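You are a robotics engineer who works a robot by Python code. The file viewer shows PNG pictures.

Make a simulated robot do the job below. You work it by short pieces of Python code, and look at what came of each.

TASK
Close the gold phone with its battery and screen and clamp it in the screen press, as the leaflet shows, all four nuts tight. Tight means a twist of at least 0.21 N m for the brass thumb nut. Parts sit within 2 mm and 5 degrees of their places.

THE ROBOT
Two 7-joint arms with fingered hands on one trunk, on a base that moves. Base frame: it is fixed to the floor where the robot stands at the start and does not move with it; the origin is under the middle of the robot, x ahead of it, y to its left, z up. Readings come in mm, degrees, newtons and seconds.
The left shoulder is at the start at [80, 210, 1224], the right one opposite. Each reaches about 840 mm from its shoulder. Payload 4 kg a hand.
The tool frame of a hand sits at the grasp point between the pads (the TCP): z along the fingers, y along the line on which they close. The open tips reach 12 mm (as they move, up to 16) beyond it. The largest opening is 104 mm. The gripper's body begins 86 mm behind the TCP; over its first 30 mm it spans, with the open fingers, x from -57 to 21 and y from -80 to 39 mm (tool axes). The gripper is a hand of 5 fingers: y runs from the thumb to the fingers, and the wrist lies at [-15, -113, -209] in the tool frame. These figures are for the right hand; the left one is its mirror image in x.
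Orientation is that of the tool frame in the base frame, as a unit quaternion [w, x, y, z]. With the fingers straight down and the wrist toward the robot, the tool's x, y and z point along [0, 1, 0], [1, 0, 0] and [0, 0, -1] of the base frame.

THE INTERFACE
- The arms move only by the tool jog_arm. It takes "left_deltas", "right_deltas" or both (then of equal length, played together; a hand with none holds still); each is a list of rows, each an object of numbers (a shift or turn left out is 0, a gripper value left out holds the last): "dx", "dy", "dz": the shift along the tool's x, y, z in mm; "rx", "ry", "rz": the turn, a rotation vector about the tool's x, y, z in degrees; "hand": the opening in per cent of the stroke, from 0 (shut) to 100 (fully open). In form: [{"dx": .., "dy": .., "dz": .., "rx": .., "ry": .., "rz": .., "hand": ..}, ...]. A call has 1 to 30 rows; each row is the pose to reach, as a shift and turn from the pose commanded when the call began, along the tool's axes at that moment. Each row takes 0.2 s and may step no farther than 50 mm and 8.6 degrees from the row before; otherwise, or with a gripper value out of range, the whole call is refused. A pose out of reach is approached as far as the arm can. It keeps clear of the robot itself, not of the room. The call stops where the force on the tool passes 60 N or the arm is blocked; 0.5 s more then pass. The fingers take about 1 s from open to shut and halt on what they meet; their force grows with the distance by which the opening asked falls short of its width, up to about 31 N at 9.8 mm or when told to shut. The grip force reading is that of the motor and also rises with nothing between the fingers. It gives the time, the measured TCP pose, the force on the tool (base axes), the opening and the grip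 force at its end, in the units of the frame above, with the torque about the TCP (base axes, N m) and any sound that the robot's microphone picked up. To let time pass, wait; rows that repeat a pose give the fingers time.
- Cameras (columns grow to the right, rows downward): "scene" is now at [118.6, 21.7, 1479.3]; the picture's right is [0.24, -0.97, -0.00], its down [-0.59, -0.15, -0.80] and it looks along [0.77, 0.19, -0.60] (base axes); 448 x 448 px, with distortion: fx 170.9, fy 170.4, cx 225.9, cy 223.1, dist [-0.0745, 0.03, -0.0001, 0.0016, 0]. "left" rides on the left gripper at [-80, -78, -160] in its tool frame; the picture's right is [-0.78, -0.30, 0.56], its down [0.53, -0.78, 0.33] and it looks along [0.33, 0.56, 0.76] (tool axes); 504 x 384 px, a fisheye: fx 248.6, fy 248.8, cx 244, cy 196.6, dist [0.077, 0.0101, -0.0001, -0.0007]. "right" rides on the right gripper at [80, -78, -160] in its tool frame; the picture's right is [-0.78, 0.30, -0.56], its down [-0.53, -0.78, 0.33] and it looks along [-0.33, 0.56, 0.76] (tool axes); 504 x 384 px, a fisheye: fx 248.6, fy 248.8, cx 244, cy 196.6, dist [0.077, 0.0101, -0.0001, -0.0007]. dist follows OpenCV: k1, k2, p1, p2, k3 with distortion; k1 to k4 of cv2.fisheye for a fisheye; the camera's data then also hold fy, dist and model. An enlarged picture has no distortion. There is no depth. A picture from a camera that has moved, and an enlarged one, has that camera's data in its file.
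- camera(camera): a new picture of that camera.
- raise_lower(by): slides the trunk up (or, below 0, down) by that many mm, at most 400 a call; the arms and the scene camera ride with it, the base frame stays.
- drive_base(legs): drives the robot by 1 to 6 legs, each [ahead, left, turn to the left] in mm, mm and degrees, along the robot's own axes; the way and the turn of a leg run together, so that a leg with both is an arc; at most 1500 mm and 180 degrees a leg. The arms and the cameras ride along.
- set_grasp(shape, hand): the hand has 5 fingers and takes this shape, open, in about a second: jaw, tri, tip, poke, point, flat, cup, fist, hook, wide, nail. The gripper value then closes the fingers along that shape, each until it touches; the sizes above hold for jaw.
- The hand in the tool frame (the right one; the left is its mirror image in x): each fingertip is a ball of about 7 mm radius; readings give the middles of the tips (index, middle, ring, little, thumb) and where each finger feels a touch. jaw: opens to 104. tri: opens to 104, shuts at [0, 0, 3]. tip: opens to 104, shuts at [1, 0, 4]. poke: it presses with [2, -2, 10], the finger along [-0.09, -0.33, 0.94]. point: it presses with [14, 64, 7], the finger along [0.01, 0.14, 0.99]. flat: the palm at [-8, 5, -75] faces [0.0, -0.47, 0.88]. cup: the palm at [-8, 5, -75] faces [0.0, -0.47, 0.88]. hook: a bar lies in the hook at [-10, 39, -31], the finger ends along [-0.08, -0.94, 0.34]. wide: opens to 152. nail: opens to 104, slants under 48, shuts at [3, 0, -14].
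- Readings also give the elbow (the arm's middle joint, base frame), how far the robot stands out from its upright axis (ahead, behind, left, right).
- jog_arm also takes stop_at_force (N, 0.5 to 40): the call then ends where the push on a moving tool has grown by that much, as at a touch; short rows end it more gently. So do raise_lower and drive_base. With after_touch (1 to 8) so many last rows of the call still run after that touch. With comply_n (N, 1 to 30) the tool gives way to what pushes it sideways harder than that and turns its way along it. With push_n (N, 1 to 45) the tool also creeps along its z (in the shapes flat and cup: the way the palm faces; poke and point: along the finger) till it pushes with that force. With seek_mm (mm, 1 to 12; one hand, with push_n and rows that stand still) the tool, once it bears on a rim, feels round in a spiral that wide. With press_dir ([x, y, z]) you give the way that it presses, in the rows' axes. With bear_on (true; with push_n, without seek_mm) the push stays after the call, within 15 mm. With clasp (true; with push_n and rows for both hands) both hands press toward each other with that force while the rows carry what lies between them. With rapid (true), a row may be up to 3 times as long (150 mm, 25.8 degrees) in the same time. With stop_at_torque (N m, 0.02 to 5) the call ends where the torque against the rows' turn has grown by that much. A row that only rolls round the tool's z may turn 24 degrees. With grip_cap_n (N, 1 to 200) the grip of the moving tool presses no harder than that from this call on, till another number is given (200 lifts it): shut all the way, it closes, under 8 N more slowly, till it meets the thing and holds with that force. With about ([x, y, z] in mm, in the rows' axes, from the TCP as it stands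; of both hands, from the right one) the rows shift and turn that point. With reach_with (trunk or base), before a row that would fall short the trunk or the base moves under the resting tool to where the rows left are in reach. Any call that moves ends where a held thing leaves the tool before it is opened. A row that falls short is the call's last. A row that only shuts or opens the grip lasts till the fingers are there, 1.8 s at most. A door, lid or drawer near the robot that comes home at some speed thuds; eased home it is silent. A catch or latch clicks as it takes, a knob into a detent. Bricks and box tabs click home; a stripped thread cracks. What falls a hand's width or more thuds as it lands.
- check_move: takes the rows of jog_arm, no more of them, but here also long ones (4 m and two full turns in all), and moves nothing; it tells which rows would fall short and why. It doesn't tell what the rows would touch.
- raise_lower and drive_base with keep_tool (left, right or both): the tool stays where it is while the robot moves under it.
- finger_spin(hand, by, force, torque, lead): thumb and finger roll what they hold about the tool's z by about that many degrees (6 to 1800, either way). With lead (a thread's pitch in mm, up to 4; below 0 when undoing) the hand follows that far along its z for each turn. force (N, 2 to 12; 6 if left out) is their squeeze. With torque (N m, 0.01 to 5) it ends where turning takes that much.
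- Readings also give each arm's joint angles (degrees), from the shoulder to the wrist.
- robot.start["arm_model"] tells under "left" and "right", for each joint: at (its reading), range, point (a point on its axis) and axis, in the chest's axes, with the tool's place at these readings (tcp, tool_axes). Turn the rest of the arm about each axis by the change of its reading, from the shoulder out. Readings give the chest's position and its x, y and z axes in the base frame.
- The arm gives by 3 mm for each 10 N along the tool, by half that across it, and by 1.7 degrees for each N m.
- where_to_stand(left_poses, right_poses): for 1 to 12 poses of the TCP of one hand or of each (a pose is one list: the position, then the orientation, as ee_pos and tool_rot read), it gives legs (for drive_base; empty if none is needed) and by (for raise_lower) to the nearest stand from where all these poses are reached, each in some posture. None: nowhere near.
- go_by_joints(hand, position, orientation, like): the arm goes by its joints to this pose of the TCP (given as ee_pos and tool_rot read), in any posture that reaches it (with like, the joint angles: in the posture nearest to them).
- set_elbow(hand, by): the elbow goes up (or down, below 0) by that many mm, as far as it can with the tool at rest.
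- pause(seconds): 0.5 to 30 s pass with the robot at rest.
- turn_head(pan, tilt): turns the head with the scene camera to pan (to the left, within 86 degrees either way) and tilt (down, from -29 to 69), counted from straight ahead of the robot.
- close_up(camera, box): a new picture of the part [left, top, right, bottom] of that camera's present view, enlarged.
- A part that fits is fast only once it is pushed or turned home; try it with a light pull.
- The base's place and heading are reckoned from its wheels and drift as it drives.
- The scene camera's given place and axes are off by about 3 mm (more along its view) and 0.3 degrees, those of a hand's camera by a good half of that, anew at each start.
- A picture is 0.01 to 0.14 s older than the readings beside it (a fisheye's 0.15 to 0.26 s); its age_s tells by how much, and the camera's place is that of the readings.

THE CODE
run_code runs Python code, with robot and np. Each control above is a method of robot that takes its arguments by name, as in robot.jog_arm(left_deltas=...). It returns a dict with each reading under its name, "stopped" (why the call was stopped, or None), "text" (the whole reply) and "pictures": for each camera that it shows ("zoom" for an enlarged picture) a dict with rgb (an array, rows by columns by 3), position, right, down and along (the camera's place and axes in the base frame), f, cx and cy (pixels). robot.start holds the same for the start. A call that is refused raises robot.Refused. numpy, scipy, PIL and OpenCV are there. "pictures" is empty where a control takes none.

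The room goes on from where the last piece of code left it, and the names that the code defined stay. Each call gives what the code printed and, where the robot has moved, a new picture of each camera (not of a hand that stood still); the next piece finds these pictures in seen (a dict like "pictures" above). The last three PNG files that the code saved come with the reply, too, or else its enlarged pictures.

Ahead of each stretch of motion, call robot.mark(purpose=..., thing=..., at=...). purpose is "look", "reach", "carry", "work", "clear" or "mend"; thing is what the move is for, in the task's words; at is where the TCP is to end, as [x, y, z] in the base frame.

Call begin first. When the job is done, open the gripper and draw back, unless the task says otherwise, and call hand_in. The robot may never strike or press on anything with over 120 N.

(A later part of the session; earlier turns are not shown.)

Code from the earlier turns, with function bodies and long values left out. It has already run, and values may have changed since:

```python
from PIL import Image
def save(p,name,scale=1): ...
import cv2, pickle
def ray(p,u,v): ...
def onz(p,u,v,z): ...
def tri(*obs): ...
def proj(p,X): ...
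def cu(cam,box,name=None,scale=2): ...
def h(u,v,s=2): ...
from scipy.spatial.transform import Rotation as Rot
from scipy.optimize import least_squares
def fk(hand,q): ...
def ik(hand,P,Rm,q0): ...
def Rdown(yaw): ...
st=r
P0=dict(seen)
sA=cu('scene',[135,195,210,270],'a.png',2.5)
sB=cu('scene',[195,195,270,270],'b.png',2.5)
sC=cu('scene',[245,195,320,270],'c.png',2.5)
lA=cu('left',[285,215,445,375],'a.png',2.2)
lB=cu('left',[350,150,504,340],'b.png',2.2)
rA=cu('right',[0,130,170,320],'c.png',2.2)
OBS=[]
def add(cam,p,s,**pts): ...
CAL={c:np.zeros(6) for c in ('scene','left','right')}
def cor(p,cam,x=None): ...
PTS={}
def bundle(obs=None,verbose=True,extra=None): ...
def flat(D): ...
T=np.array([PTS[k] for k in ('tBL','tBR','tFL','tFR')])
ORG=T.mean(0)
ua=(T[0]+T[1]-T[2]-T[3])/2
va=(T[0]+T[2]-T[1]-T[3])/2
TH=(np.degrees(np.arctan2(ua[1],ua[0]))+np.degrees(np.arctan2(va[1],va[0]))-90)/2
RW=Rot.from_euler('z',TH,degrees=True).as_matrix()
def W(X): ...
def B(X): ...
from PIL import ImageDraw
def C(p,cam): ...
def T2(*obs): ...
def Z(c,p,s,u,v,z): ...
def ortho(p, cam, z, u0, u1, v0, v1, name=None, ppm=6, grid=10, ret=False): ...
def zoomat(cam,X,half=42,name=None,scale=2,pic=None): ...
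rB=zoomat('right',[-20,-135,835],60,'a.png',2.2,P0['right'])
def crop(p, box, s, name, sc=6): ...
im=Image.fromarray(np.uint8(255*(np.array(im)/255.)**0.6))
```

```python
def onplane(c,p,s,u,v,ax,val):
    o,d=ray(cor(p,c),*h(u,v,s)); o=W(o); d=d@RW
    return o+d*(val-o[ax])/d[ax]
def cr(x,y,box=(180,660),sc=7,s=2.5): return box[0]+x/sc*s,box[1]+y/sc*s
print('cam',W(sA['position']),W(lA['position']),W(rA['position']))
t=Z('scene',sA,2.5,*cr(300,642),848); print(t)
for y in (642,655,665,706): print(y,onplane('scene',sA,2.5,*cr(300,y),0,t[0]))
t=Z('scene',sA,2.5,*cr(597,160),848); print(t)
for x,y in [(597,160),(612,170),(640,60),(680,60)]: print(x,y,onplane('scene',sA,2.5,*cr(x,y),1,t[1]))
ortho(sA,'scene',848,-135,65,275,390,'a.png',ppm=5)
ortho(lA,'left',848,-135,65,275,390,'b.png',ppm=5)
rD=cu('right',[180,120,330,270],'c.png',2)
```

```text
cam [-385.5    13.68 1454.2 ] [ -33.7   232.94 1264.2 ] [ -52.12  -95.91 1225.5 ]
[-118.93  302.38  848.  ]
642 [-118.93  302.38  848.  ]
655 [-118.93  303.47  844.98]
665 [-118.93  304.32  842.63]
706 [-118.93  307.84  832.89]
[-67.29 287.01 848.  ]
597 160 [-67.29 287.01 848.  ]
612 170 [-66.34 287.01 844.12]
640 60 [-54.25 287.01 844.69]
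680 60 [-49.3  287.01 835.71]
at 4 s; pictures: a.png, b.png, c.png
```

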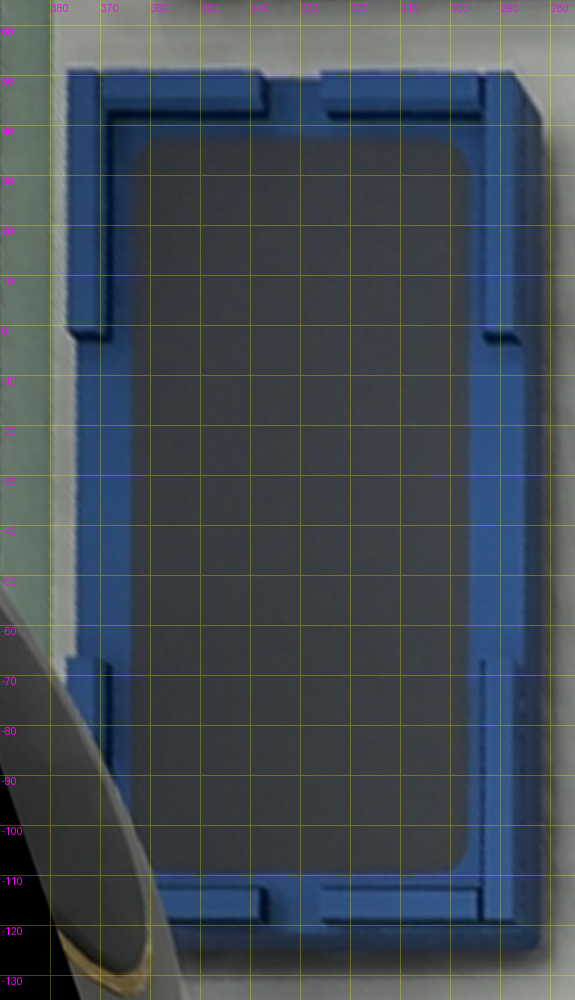

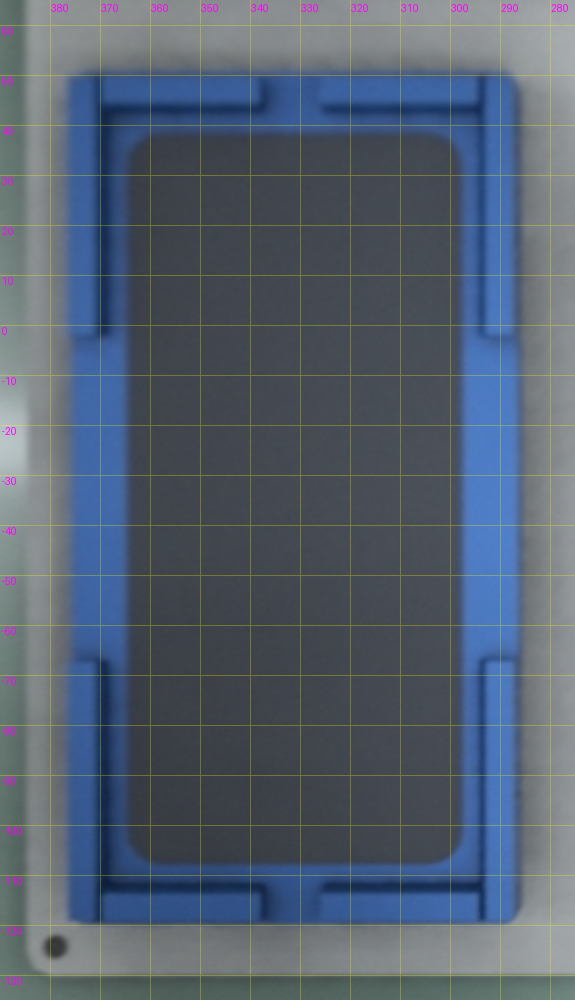

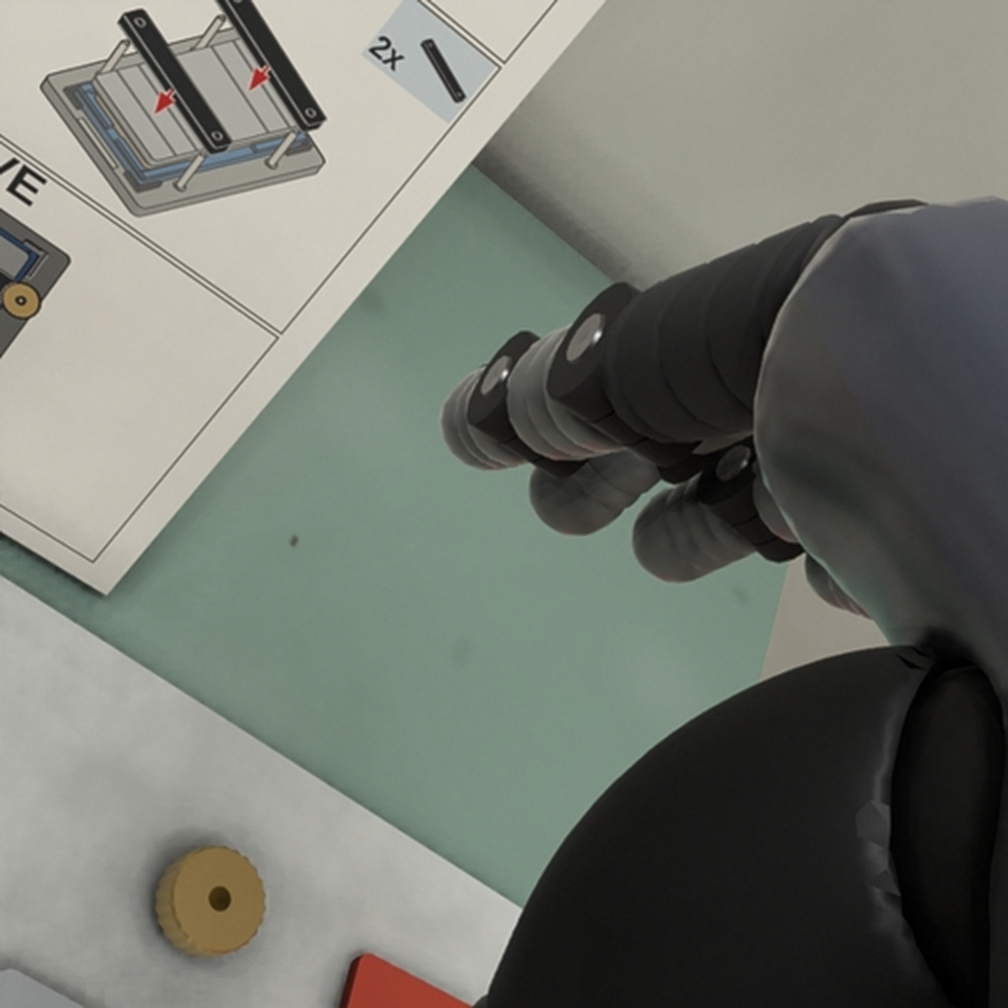

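```python
ST=dict(st)
def upd(r):
    ST.update({k:v for k,v in r.items() if k not in('pictures',)}); return r
def pose(hand):
    q=ST[hand+'_tool_rot']; R=Rot.from_quat([q[1],q[2],q[3],q[0]]).as_matrix()
    return W(ST[hand+'_ee_pos']), RW.T@R
def yawof(R): return np.degrees(np.arctan2(R[1,1],R[0,1]))
def show(hand,r=None):
    p,R=pose(hand); tilt=np.degrees(R[:2,2])
    print(hand,'p',p,'yaw %.2f'%yawof(R),'ztilt',tilt,'gap',ST[hand+'_finger_gap'],'grip',ST[hand+'_grasp_force'],'F',np.array(ST[hand+'_force'])@RW,'T',np.array(ST[hand+'_wrist_torque'])@RW,'stop',ST.get('stopped'),'t',ST['time_s'])
    if r is not None:
        print('\n'.join(l for l in r['text'].split('\n') if not(l.startswith(('left_','right_','time_s','trunk','robot x','stands','chest','head'))) or (l.startswith(hand) and any(k in l for k in('fingertips','touch','joint','mean','feel')))))
OPEN={'left':100.,'right':100.}
def asR(y): return Rdown(y) if np.isscalar(y) else y
def torows(hand,poses):
    p0,R0=pose(hand); rows=[]
    for p,R,g in poses:
        d=R0.T@(np.array(p,float)-p0); rv=np.degrees(Rot.from_matrix(R0.T@R).as_rotvec())
        row=dict(dx=d[0],dy=d[1],dz=d[2],rx=rv[0],ry=rv[1],rz=rv[2]); row={k:round(float(v),3) for k,v in row.items()}
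        if g is not None: row['hand']=round(float(g),2)
        rows.append(row)
    return rows
def plan(hand,wps,step=38,astep=7.5,blend=25,n=None,ease=True):
    # wps: list of (pos, yaw|R|None, opening%|None); rounded corners, eased ends
    p0,R0=pose(hand); P=[p0]; Rs=[R0]; G=[OPEN[hand]]; useg=any(len(w)>2 and w[2] is not None for w in wps)
    for w in wps:
        P.append(np.array(w[0],float)); Rs.append(Rs[-1] if w[1] is None else asR(w[1])); G.append(G[-1] if len(w)<3 or w[2] is None else w[2])
    rv=[np.zeros(3)]
    for R in Rs[1:]:
        a=Rot.from_matrix(R0.T@R).as_rotvec()
        if np.linalg.norm(a)>1e-6:
            b=a-2*np.pi*a/np.linalg.norm(a)
            if np.linalg.norm(b-rv[-1])<np.linalg.norm(a-rv[-1]): a=b
        rv.append(a)
    X=np.c_[np.array(P),np.degrees(rv),np.array(G)]
    L=np.array([max(np.linalg.norm(X[i+1,:3]-X[i,:3]),np.linalg.norm(X[i+1,3:6]-X[i,3:6])*step/astep,1e-3) for i in range(len(X)-1)])
    S=np.r_[0,np.cumsum(L)]
    def lin(s): return np.array([np.interp(s,S,X[:,k]) for k in range(7)])
    def at(s):
        for i in range(1,len(S)-1):
            b=min(blend,L[i-1]/2,L[i]/2)
            if abs(s-S[i])<b:
                t=(s-S[i]+b)/(2*b); return (1-t)**2*lin(S[i]-b)+2*t*(1-t)*X[i]+t*t*lin(S[i]+b)
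        return lin(s)
    N=n or max(1,int(np.ceil(S[-1]/step+(1.2 if ease and S[-1]>step/3 else 0))))
    w=np.ones(N)
    if ease and N>=3: w[0]=0.5; w[-1]=0.35; w[-2]=min(w[-2],0.9)
    ss=np.cumsum(w)/w.sum()*S[-1]
    out=[]
    for s in ss:
        x=at(s); out.append((x[:3],R0@Rot.from_rotvec(np.radians(x[3:6])).as_matrix(),x[6] if useg else None))
    return out
def jog(hand,poses,quiet=False,**kw):
    r=upd(robot.jog_arm(**{hand+'_deltas':torows(hand,poses)},**kw))
    if poses[-1][2] is not None: OPEN[hand]=float(poses[-1][2])
    if not quiet: show(hand,r)
    return r
def go(hand,wps,step=38,astep=7.5,blend=25,n=None,ease=True,hold=0,**kw):
    ps=plan(hand,wps,step,astep,blend,n,ease); ps+= [ps[-1]]*hold
    return jog(hand,ps,**kw)
def chk(hand,wps,**kw):
    ps=[(w[0],asR(w[1]),None) for w in wps]
    print(robot.check_move(**{hand+'_deltas':torows(hand,ps)})['text'])
def mark(purpose,thing,at): robot.mark(purpose=purpose,thing=thing,at=[round(float(x),1) for x in B(at)])
show('left'); show('right')
chk('left',[([0,325,1000],-45),([-34,332,900],-90),([-34,332,845],-90),([-34,332,905],-90),([0,0,905],-90),([0,0,845],-90)])
chk('right',[([0,-150,1000],45),([-34,-139,900],90),([-34,-139,840],90),([0,0,905],90),([0,-340,905],90),([0,-340,840],90)])
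```

```text
left p [  40.96  316.37 1105.  ] yaw 1.79 ztilt [0. 0.] gap 103.8 grip 0.1 F [ 0.13 -0.93 -0.5 ] T [0.04 0.02 0.01] stop None t 4.0
right p [  27.88 -172.09 1065.1 ] yaw 1.69 ztilt [-0.16  0.03] gap 103.6 grip 0.0 F [-0.26 -0.1  -0.2 ] T [0.01 0.04 0.  ] stop None t 4.0
every row is in reach
left fingertips at the last pose, as now bent (base frame): [[827.0, 130.0, 842.0], [843.0, 136.0, 841.0], [859.0, 142.0, 845.0], [872.0, 151.0, 864.0], [785.0, 239.0, 843.0]]
every row is in reach
right fingertips at the last pose, as now bent (base frame): [[920.0, -74.0, 837.0], [936.0, -66.0, 836.0], [951.0, -59.0, 840.0], [965.0, -54.0, 859.0], [974.0, -178.0, 838.0]]
at 4 s; pictures: scene
```

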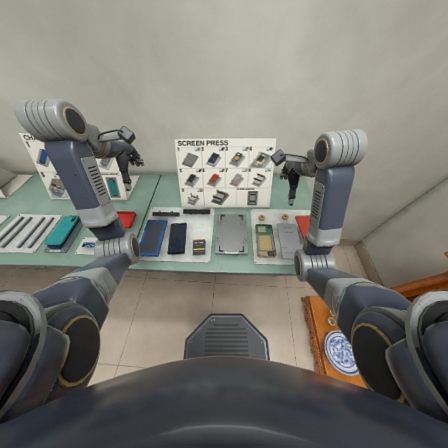

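```python
mark('reach','blue mould',[-34.3,331.7,885])
r=upd(robot.set_grasp(shape='tri',hand='left')); show('left',r)
r=go('left',[([-34.3,331.7,935],-90),([-34.3,331.7,885],-90)])
```

```text
left p [  40.91  316.28 1105.  ] yaw 1.79 ztilt [0. 0.] gap 101.9 grip 0.2 F [1.01 0.53 0.  ] T [-0.02  0.01  0.02] stop None t 4.9
left_fingertips: [[-8.7, 57.9, 3.5], [8.1, 59.4, 4.2], [25.1, -8.3, -49.5], [35.7, -7.8, -54.9], [0.4, -59.3, 2.4]]
left_joint angles: [19.2, 56.1, -4.9, 96.6, 14.5, -115.5, -4.4]
left p [-36.11 332.25 886.3 ] yaw -90.07 ztilt [-0.2   0.16] gap 101.9 grip 0.1 F [0.55 0.74 0.  ] T [-0.04  0.05 -0.03] stop None t 8.9
left_fingertips: [[-8.7, 57.9, 3.5], [8.1, 59.4, 4.2], [24.6, -6.7, -54.8], [35.8, -7.3, -61.9], [0.3, -60.0, 2.2]]
left_joint angles: [54.5, 48.6, -50.1, 69.3, 74.0, -105.5, -89.6]
left joints allow a turn about the tool's z of: [100.0, -170.0]
at 9 s; pictures: scene, left
```

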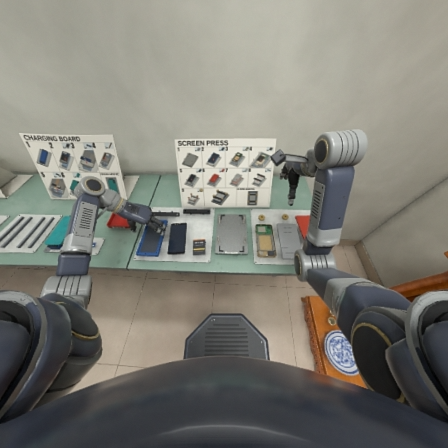

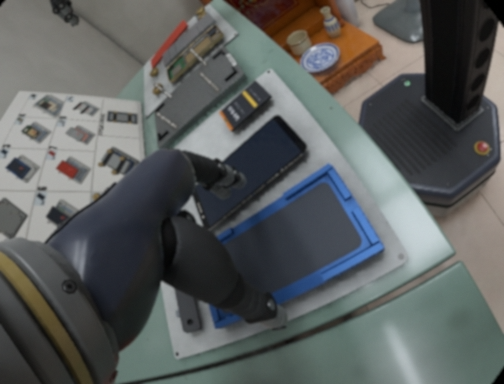

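```python
P1=dict(seen)
l3=cu('left',[260,150,420,310],'a.png',2.2)
l4=cu('left',[200,55,320,175],'b.png',2.2)
l5=cu('left',[150,250,290,384],'c.png',2.2)
def pj(c,p,s,*names):
    for n in names:
        X=PTS[n] if isinstance(n,str) else B(n)
        print(n,((proj(cor(p,c),X)[0]+0.5)*s-0.5).round(0),end='; ')
    print()
pj('left',l4,2.2,'scam','bcon','LFR','tFL','tFR','bFL','bFR','RFL','sp2')
pj('left',l3,2.2,'sp2')
pj('left',l5,2.2,'b2L','b2R')
```

```text
scam [  73. 1446.]; bcon [260. 657.]; Traceback (most recent call last):
  File "code15", line 11, in <module>
    pj('left',l4,2.2,'scam','bcon','LFR','tFL','tFR','bFL','bFR','RFL','sp2')
    ~~^^^^^^^^^^^^^^^^^^^^^^^^^^^^^^^^^^^^^^^^^^^^^^^^^^^^^^^^^^^^^^^^^^^^^^^
  File "code15", line 8, in pj
    X=PTS[n] if isinstance(n,str) else B(n)
      ~~~^^^
KeyError: 'LFR'
at 9 s; pictures: a.png, b.png, c.png
```

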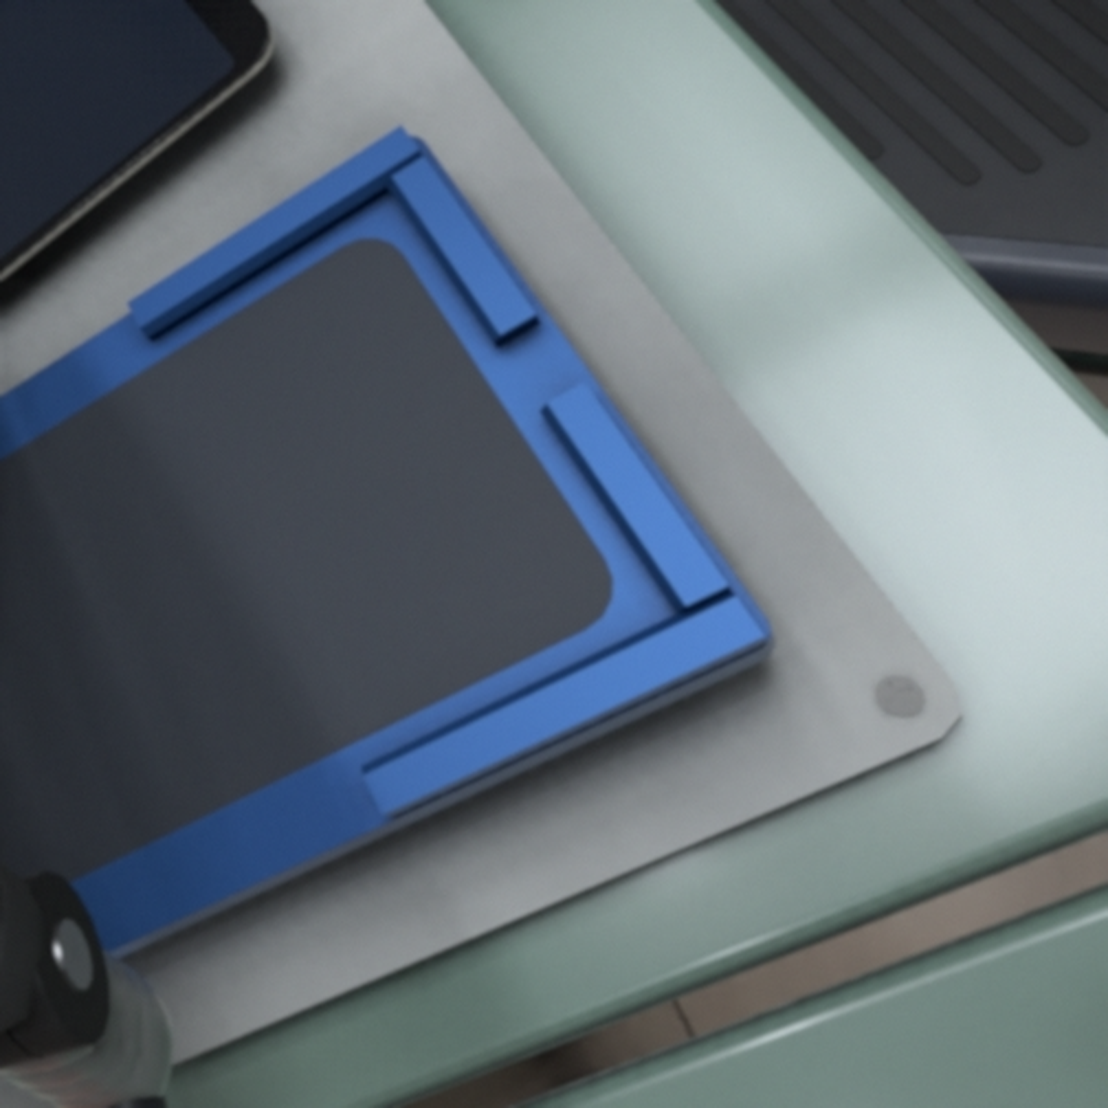

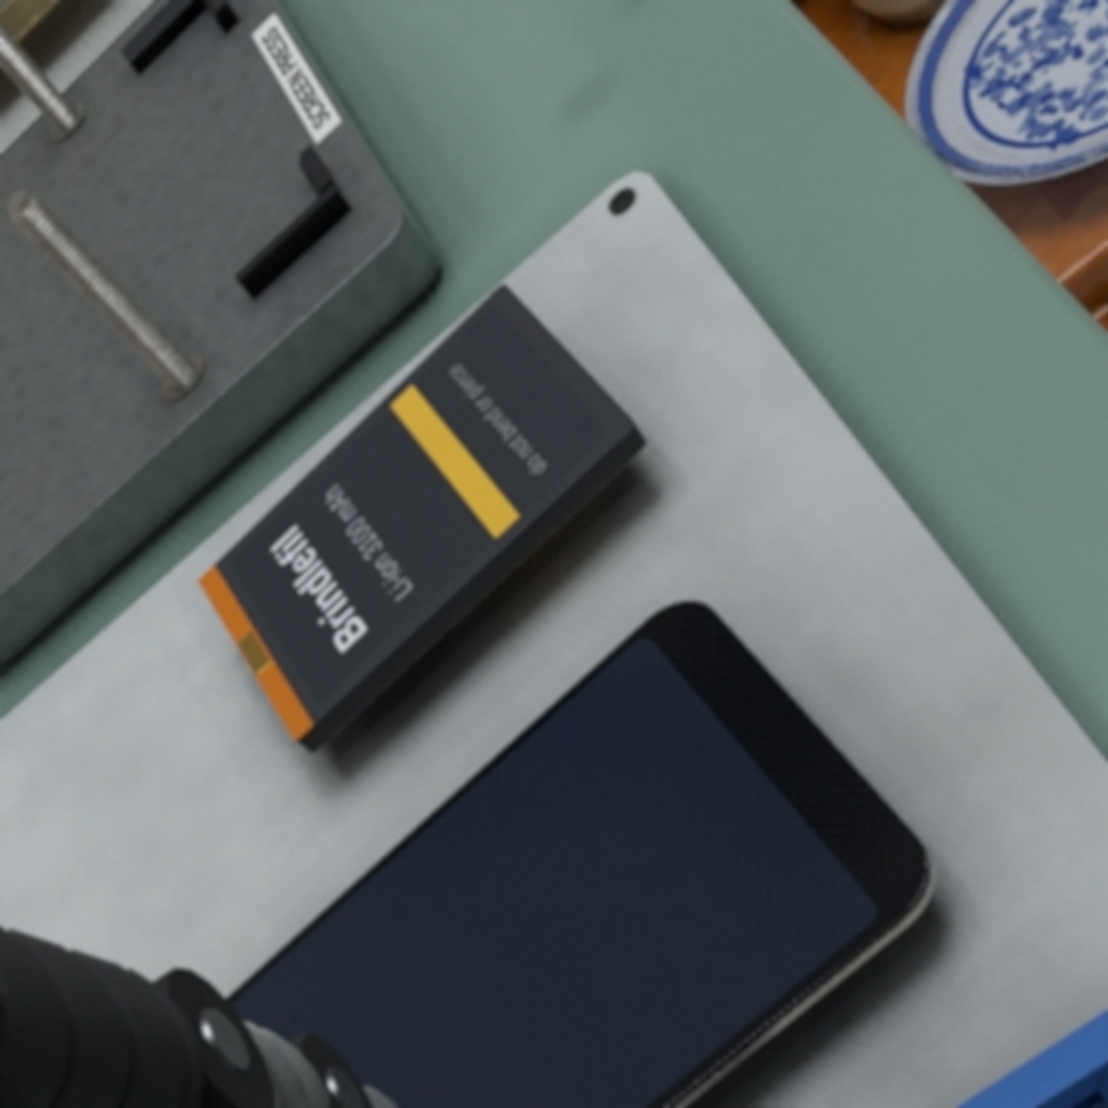

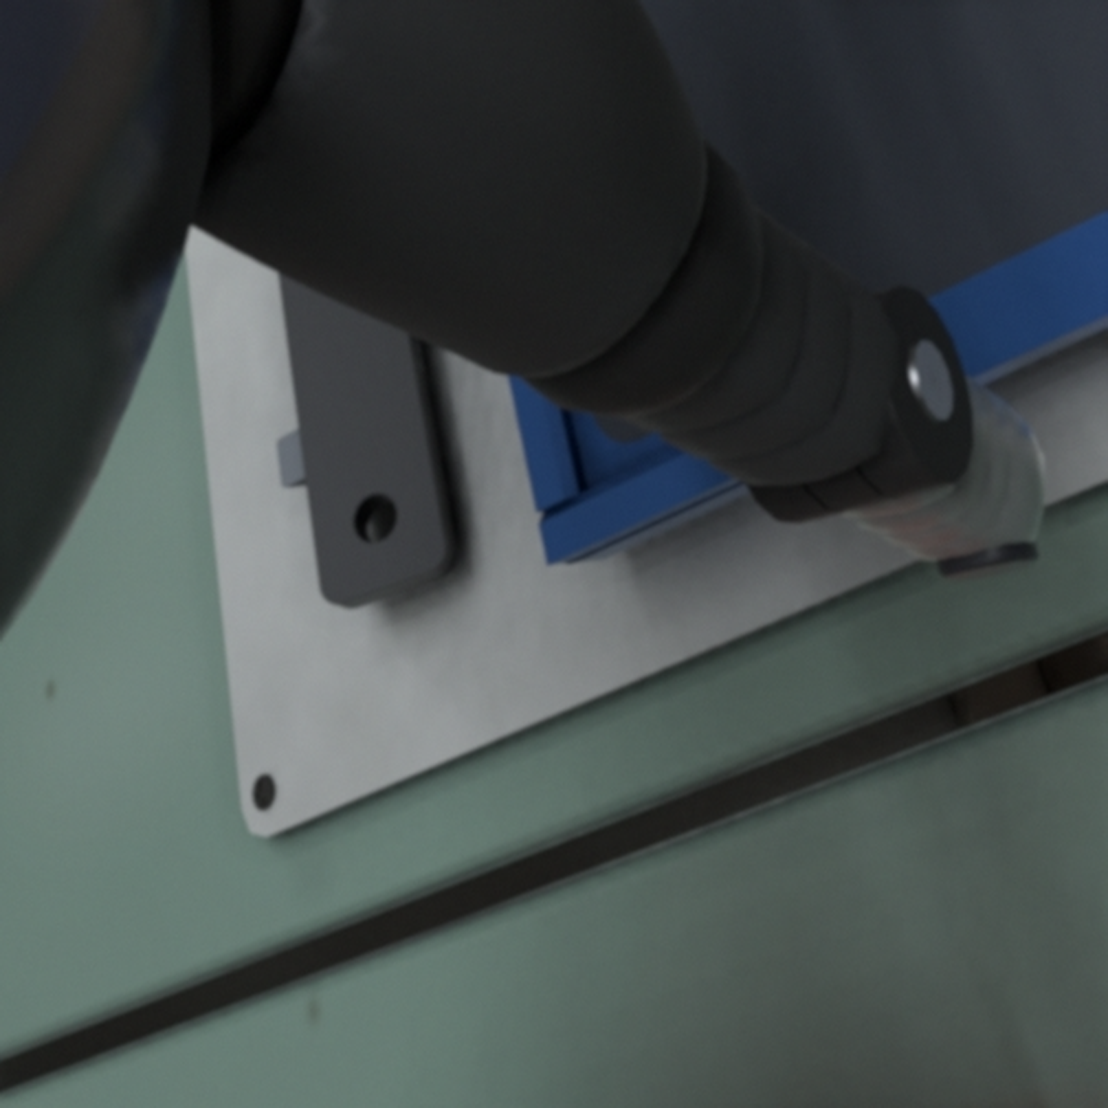

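```python
add('left',l3,2.2,LFL=(899,696),mFR=(402,127),mFL=(768,637))
add('left',l4,2.2,LFR=(622,202),bcon=(254,653),bFL=(181,378),baBR=(198,580),baBL=(297,741),baFL=(634,425),baFR=(504,286))
add('left',l5,2.2,LBL=(264,792),b2L=(375,518),mBL=(548,564))
add('left',lA,2.2,LFL=(313,936),mBL=(79,331),mFR=(636,842),mFL=(313,910))
add('scene',sA,2.5,LBL=(269,195),mBL=(199,367),baBL=(875,658),baBR=(1051,647),baFL=(866,886),baFR=(1051,877))
add('left',lB,2.2,baBL=(517,599),baBR=(696,519),baFL=(757,838),baFR=(970,762))
bundle(extra=flat)
for n in PTS: print(n,W(PTS[n]))
```

```text
scene [ 1.41 -2.68  3.36  0.   -0.03  0.32] +- [1.47 1.67 1.57 0.11 0.1  0.1 ]
left [-1.5  -0.93  0.56 -0.13  0.06 -0.06] +- [0.93 0.69 1.23 0.08 0.11 0.1 ]
right [-2.18 -0.84  0.17 -0.08  0.06  0.08] +- [1.3  1.12 1.38 0.12 0.12 0.12]
rms 0.37 [('scene', 'bFL', np.float64(0.71)), ('scene', 'bFR', np.float64(0.82)), ('scene', 'b1R', np.float64(1.08)), ('right', 'bFR', np.float64(0.6)), ('scene', 'b2R', np.float64(1.32)), ('scene', 'b1L', np.float64(0.75)), ('left', 'b2L', np.float64(0.81)), ('scene', 'baBL', np.float64(0.6))] pt sd [0.54 0.43 1.71]
LBR [134.41  88.29 827.79]
RBL [134.41 -93.27 827.88]
RFL [-127.76  -93.02  827.86]
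b1L [106.78 214.72 844.32]
b1R [106.13 109.35 844.6 ]
b2L [ 87.03 357.51 843.9 ]
b2R [ 87.49 251.91 844.1 ]
bBL [ 47.72  53.83 837.35]
bBR [ 47.99 -51.9  837.34]
bFL [-47.7   53.79 837.6 ]
bFR [-47.93 -51.76 837.35]
bcon [-40.38 135.05 841.16]
n1 [  81.6  -133.24  842.3 ]
scam [ 35.01 247.84 840.11]
sp1 [ 12.08 -68.81 823.34]
sp2 [-157.51  213.16  824.28]
tBL [ 47.87  53.82 882.17]
tBR [ 48.06 -51.85 882.24]
tFL [-47.76  53.9  882.22]
tFR [-47.88 -51.86 882.24]
LBL [135.61 385.43 827.93]
LFL [-128.13  385.59  827.98]
LFR [-127.71   88.62  827.82]
baBL [-41.09 158.96 840.98]
baBR [-36.07 108.82 840.77]
baFL [-109.84  151.31  840.49]
baFR [-105.13  102.34  839.67]
mBL [ 49.98 375.4  848.8 ]
mFL [-118.73  375.98  848.06]
mFR [-118.67  287.57  848.81]
at 9 s; pictures: none, as the robot has not moved
```

```python
mark('reach','blue mould',[-34.4,331.7,846])
r=go('left',[([-34.4,331.7,865],-90,97),([-34.4,331.7,846],-90,97)],step=18)
p,R=pose('left')
r=jog('left',[(p,R,0)],grip_cap_n=20)
```

```text
left p [-33.48 330.53 844.1 ] yaw -90.07 ztilt [ 0.09 -0.14] gap 94.3 grip 0.0 F [ 0.7  -0.64 -0.1 ] T [ 0.03 -0.    0.  ] stop None t 10.1
left_fingertips: [[-9.4, 57.2, 3.8], [9.6, 57.9, 3.8], [24.6, -6.7, -54.8], [35.8, -7.3, -61.9], [-0.2, -59.1, 2.2]]
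left_joint angles: [54.7, 46.3, -52.8, 65.1, 72.6, -100.6, -94.5]
left joints allow a turn about the tool's z of: [100.0, -190.0]
left p [-34.37 331.48 845.8 ] yaw -90.07 ztilt [ 0.22 -0.05] gap 86.1 grip 20.0 F [0.15 0.59 1.2 ] T [0.08 0.03 0.02] stop None t 11.2
left_mean force: [0.0, 0.05, 0.05]
left_fingertips: [[-8.6, 50.4, 3.5], [9.2, 49.8, 4.4], [24.6, -7.6, -57.1], [36.6, -8.1, -62.9], [0.2, -49.4, 3.8]]
left_touch: [[-9.0, 44.4, 4.0], [9.1, 44.3, 4.5], -, -, [0.1, -45.1, 3.6]]
left_joint angles: [54.7, 46.3, -52.8, 65.2, 72.5, -100.6, -94.4]
left joints allow a turn about the tool's z of: [100.0, -190.0]
at 11 s; pictures: scene, left
```

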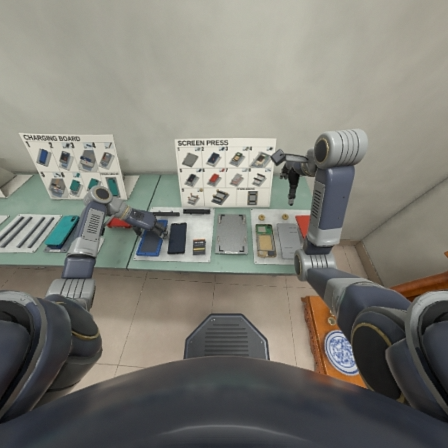

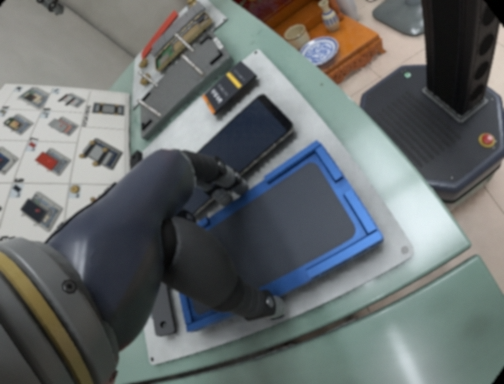

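```python
import time
r=robot.camera(camera='left'); print([k for k in r if k!='pictures'])
l6=cu('left',[260,130,420,290],None)
def refresh(hand='left'):
    time.sleep(0.4)
    r=robot.camera(camera=hand)
    if hand+'_ee_pos' in r: upd(r)
    return r['pictures'][hand]
refresh(); show('left')
mark('carry','blue mould',[0,1,900])
r=go('left',[([-34.4,331.6,908],-90),([-10,100,908],-90),([0,1,900],-90)],blend=35)
pl=refresh(); show('left')
l7=cu('left',[260,130,420,290],'a.png',2.2)
print(np.abs(l7['rgb'].astype(int)-l6['rgb']).mean())
Image.blend(Image.fromarray(l6['rgb']),Image.fromarray(l7['rgb']),0.5).resize((1008,1008),Image.BICUBIC).save('b.png')
rE=cu('right',[0,130,170,320],'c.png',2.2)
```

```text
['stopped', 'text', 'taken']
left p [-34.37 331.48 845.8 ] yaw -90.07 ztilt [ 0.22 -0.05] gap 86.1 grip 20.0 F [0.15 0.59 1.2 ] T [0.08 0.03 0.02] stop None t 11.2
left p [-35.65 329.86 872.9 ] yaw -90.07 ztilt [ 0.2  -0.16] gap 21.2 grip 0.0 F [ 0.26  0.32 -0.2 ] T [-0.02 -0.05 -0.01] stop stopped in row 3 (left hand): the held thing left the tool; the commanded pose is now the measured one t 12.2
left_fingertips: [[-8.6, 19.6, 4.7], [8.5, 22.7, 3.8], [24.8, -6.8, -55.9], [36.5, -9.6, -62.2], [0.0, -15.8, 4.0]]
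left_joint angles: [54.7, 47.5, -50.6, 68.7, 73.4, -104.1, -90.9]
left joints allow a turn about the tool's z of: [100.0, -180.0]
stopped in row 3 (left hand): the held thing left the tool; the commanded pose is now the measured one
left p [-35.65 329.86 872.9 ] yaw -90.07 ztilt [ 0.2  -0.16] gap 21.2 grip 0.0 F [ 0.26  0.32 -0.2 ] T [-0.02 -0.05 -0.01] stop stopped in row 3 (left hand): the held thing left the tool; the commanded pose is now the measured one t 12.2
25.695478500041993
at 13 s; pictures: scene, left, a.png, b.png, c.png
```

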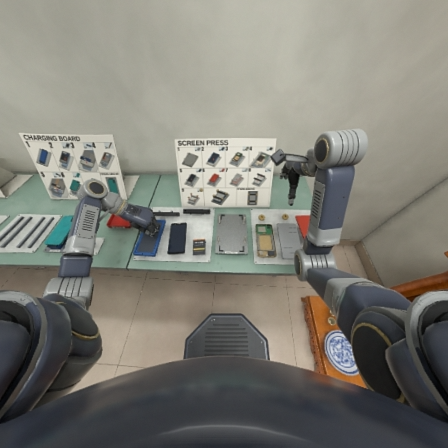

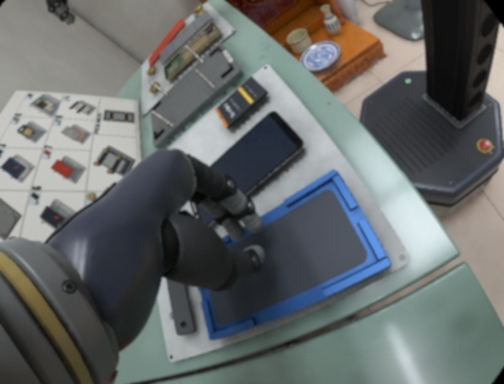

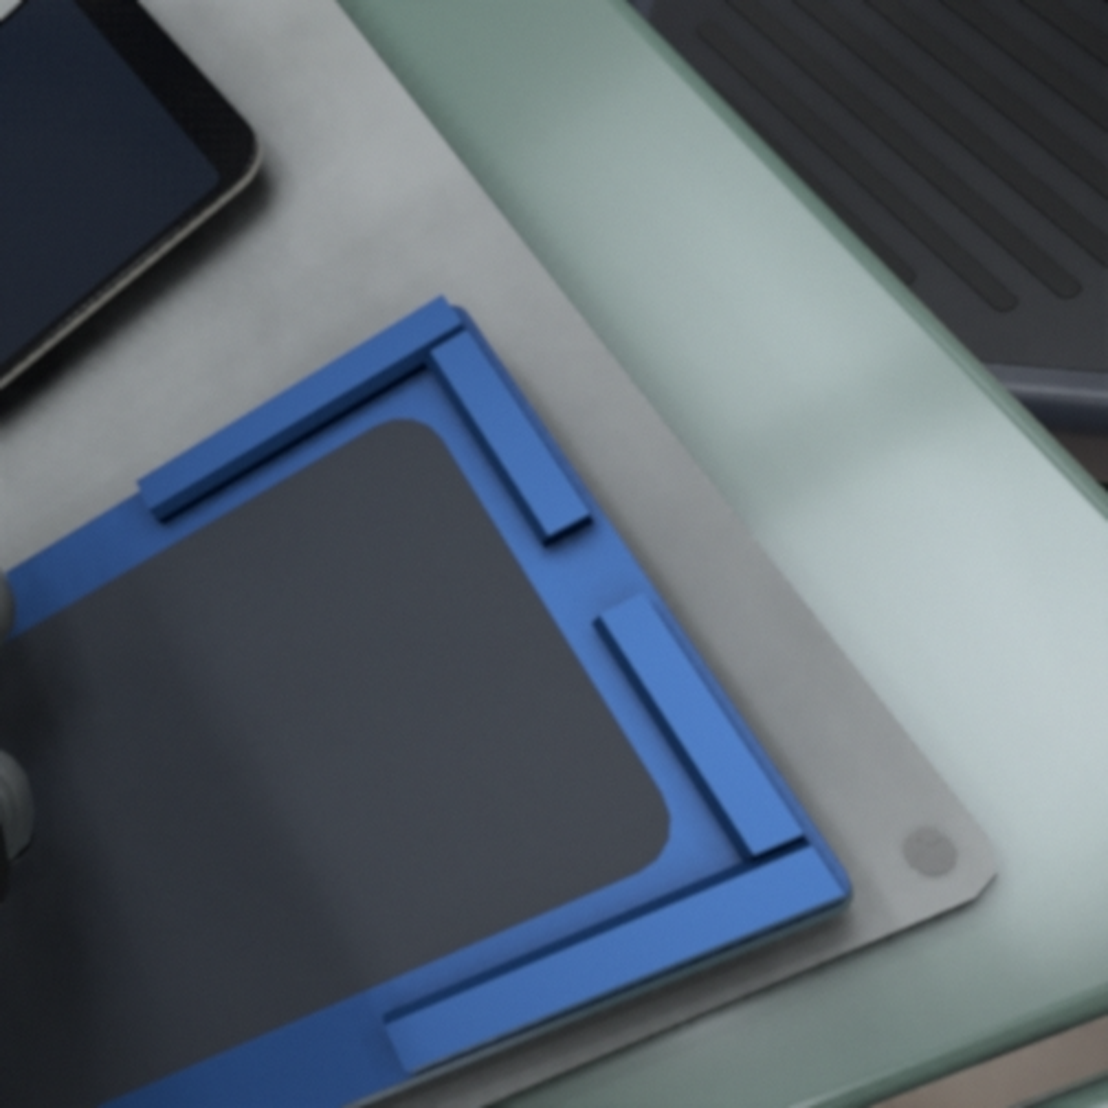

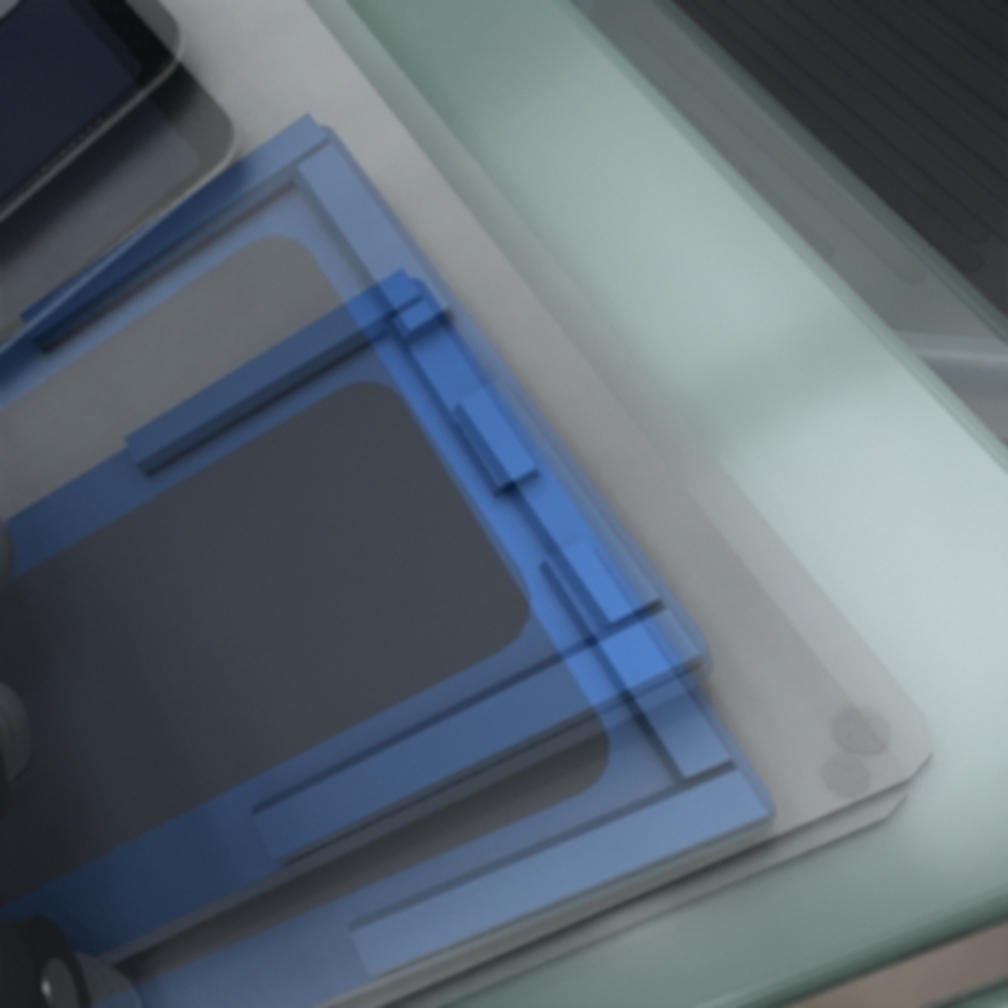

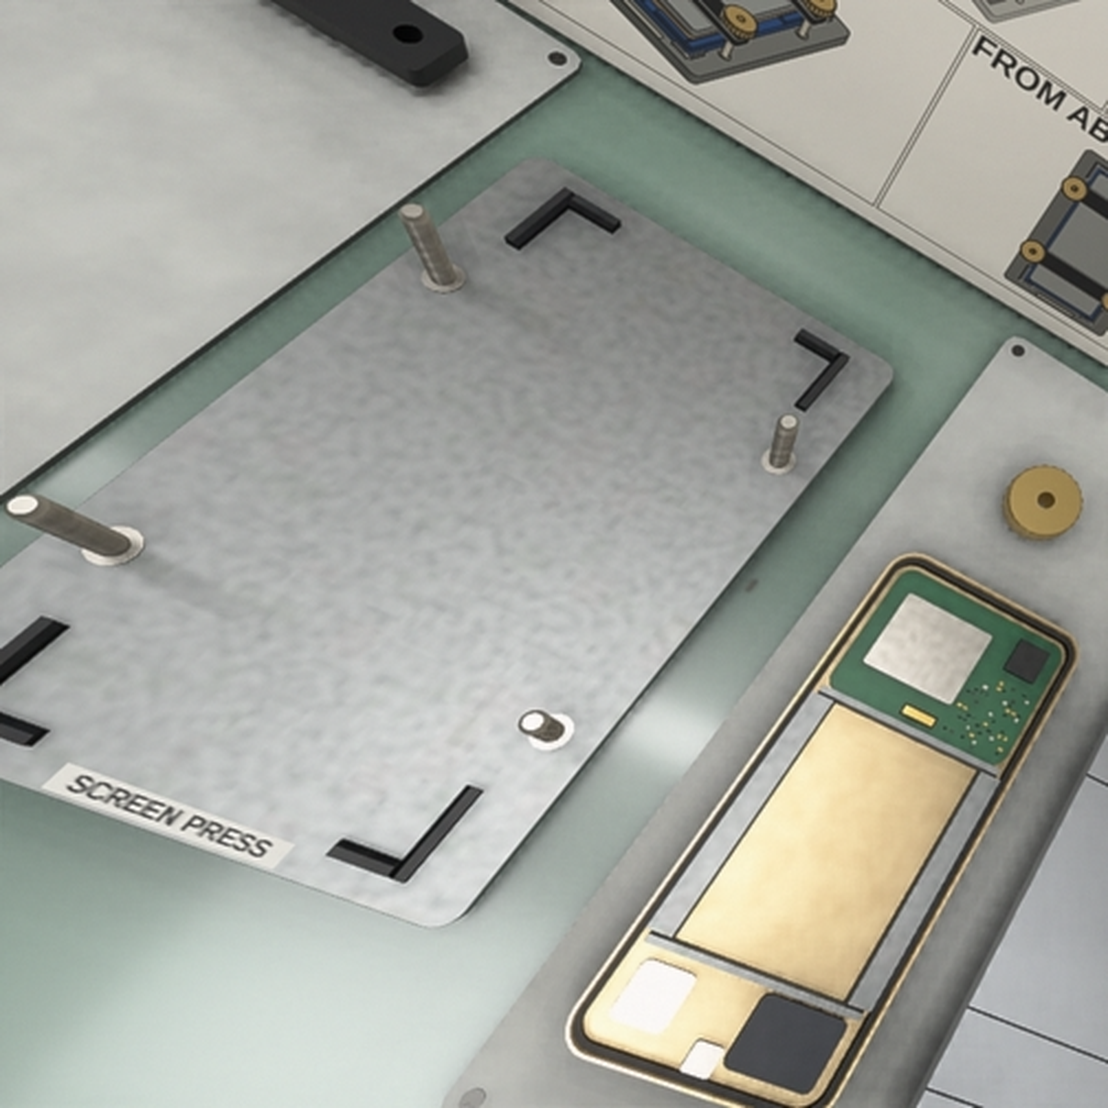

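```python
save(l6,'a.png',2.2)
l8=cu('left',[170,260,290,380],'b.png',2.2)
sD=cu('scene',[125,195,200,270],'c.png',2.5)
for n,uv in dict(mFR=(443,296),mFL=(847,892),nR=(138,481),nL=(407,1072)).items(): print(n,Z('left',l7,2.2,*uv,848.6))
print(Z('left',l7,2.2,930,851,827.95),W(PTS['LFL']))
```

```text
mFR [-118.47  300.63  848.6 ]
mFL [-116.76  388.14  848.6 ]
nR [-67.54 299.11 848.6 ]
nL [-64.96 386.95 848.6 ]
[-126.92  385.69  827.95] [-128.13  385.59  827.98]
at 13 s; pictures: a.png, b.png, c.png
```

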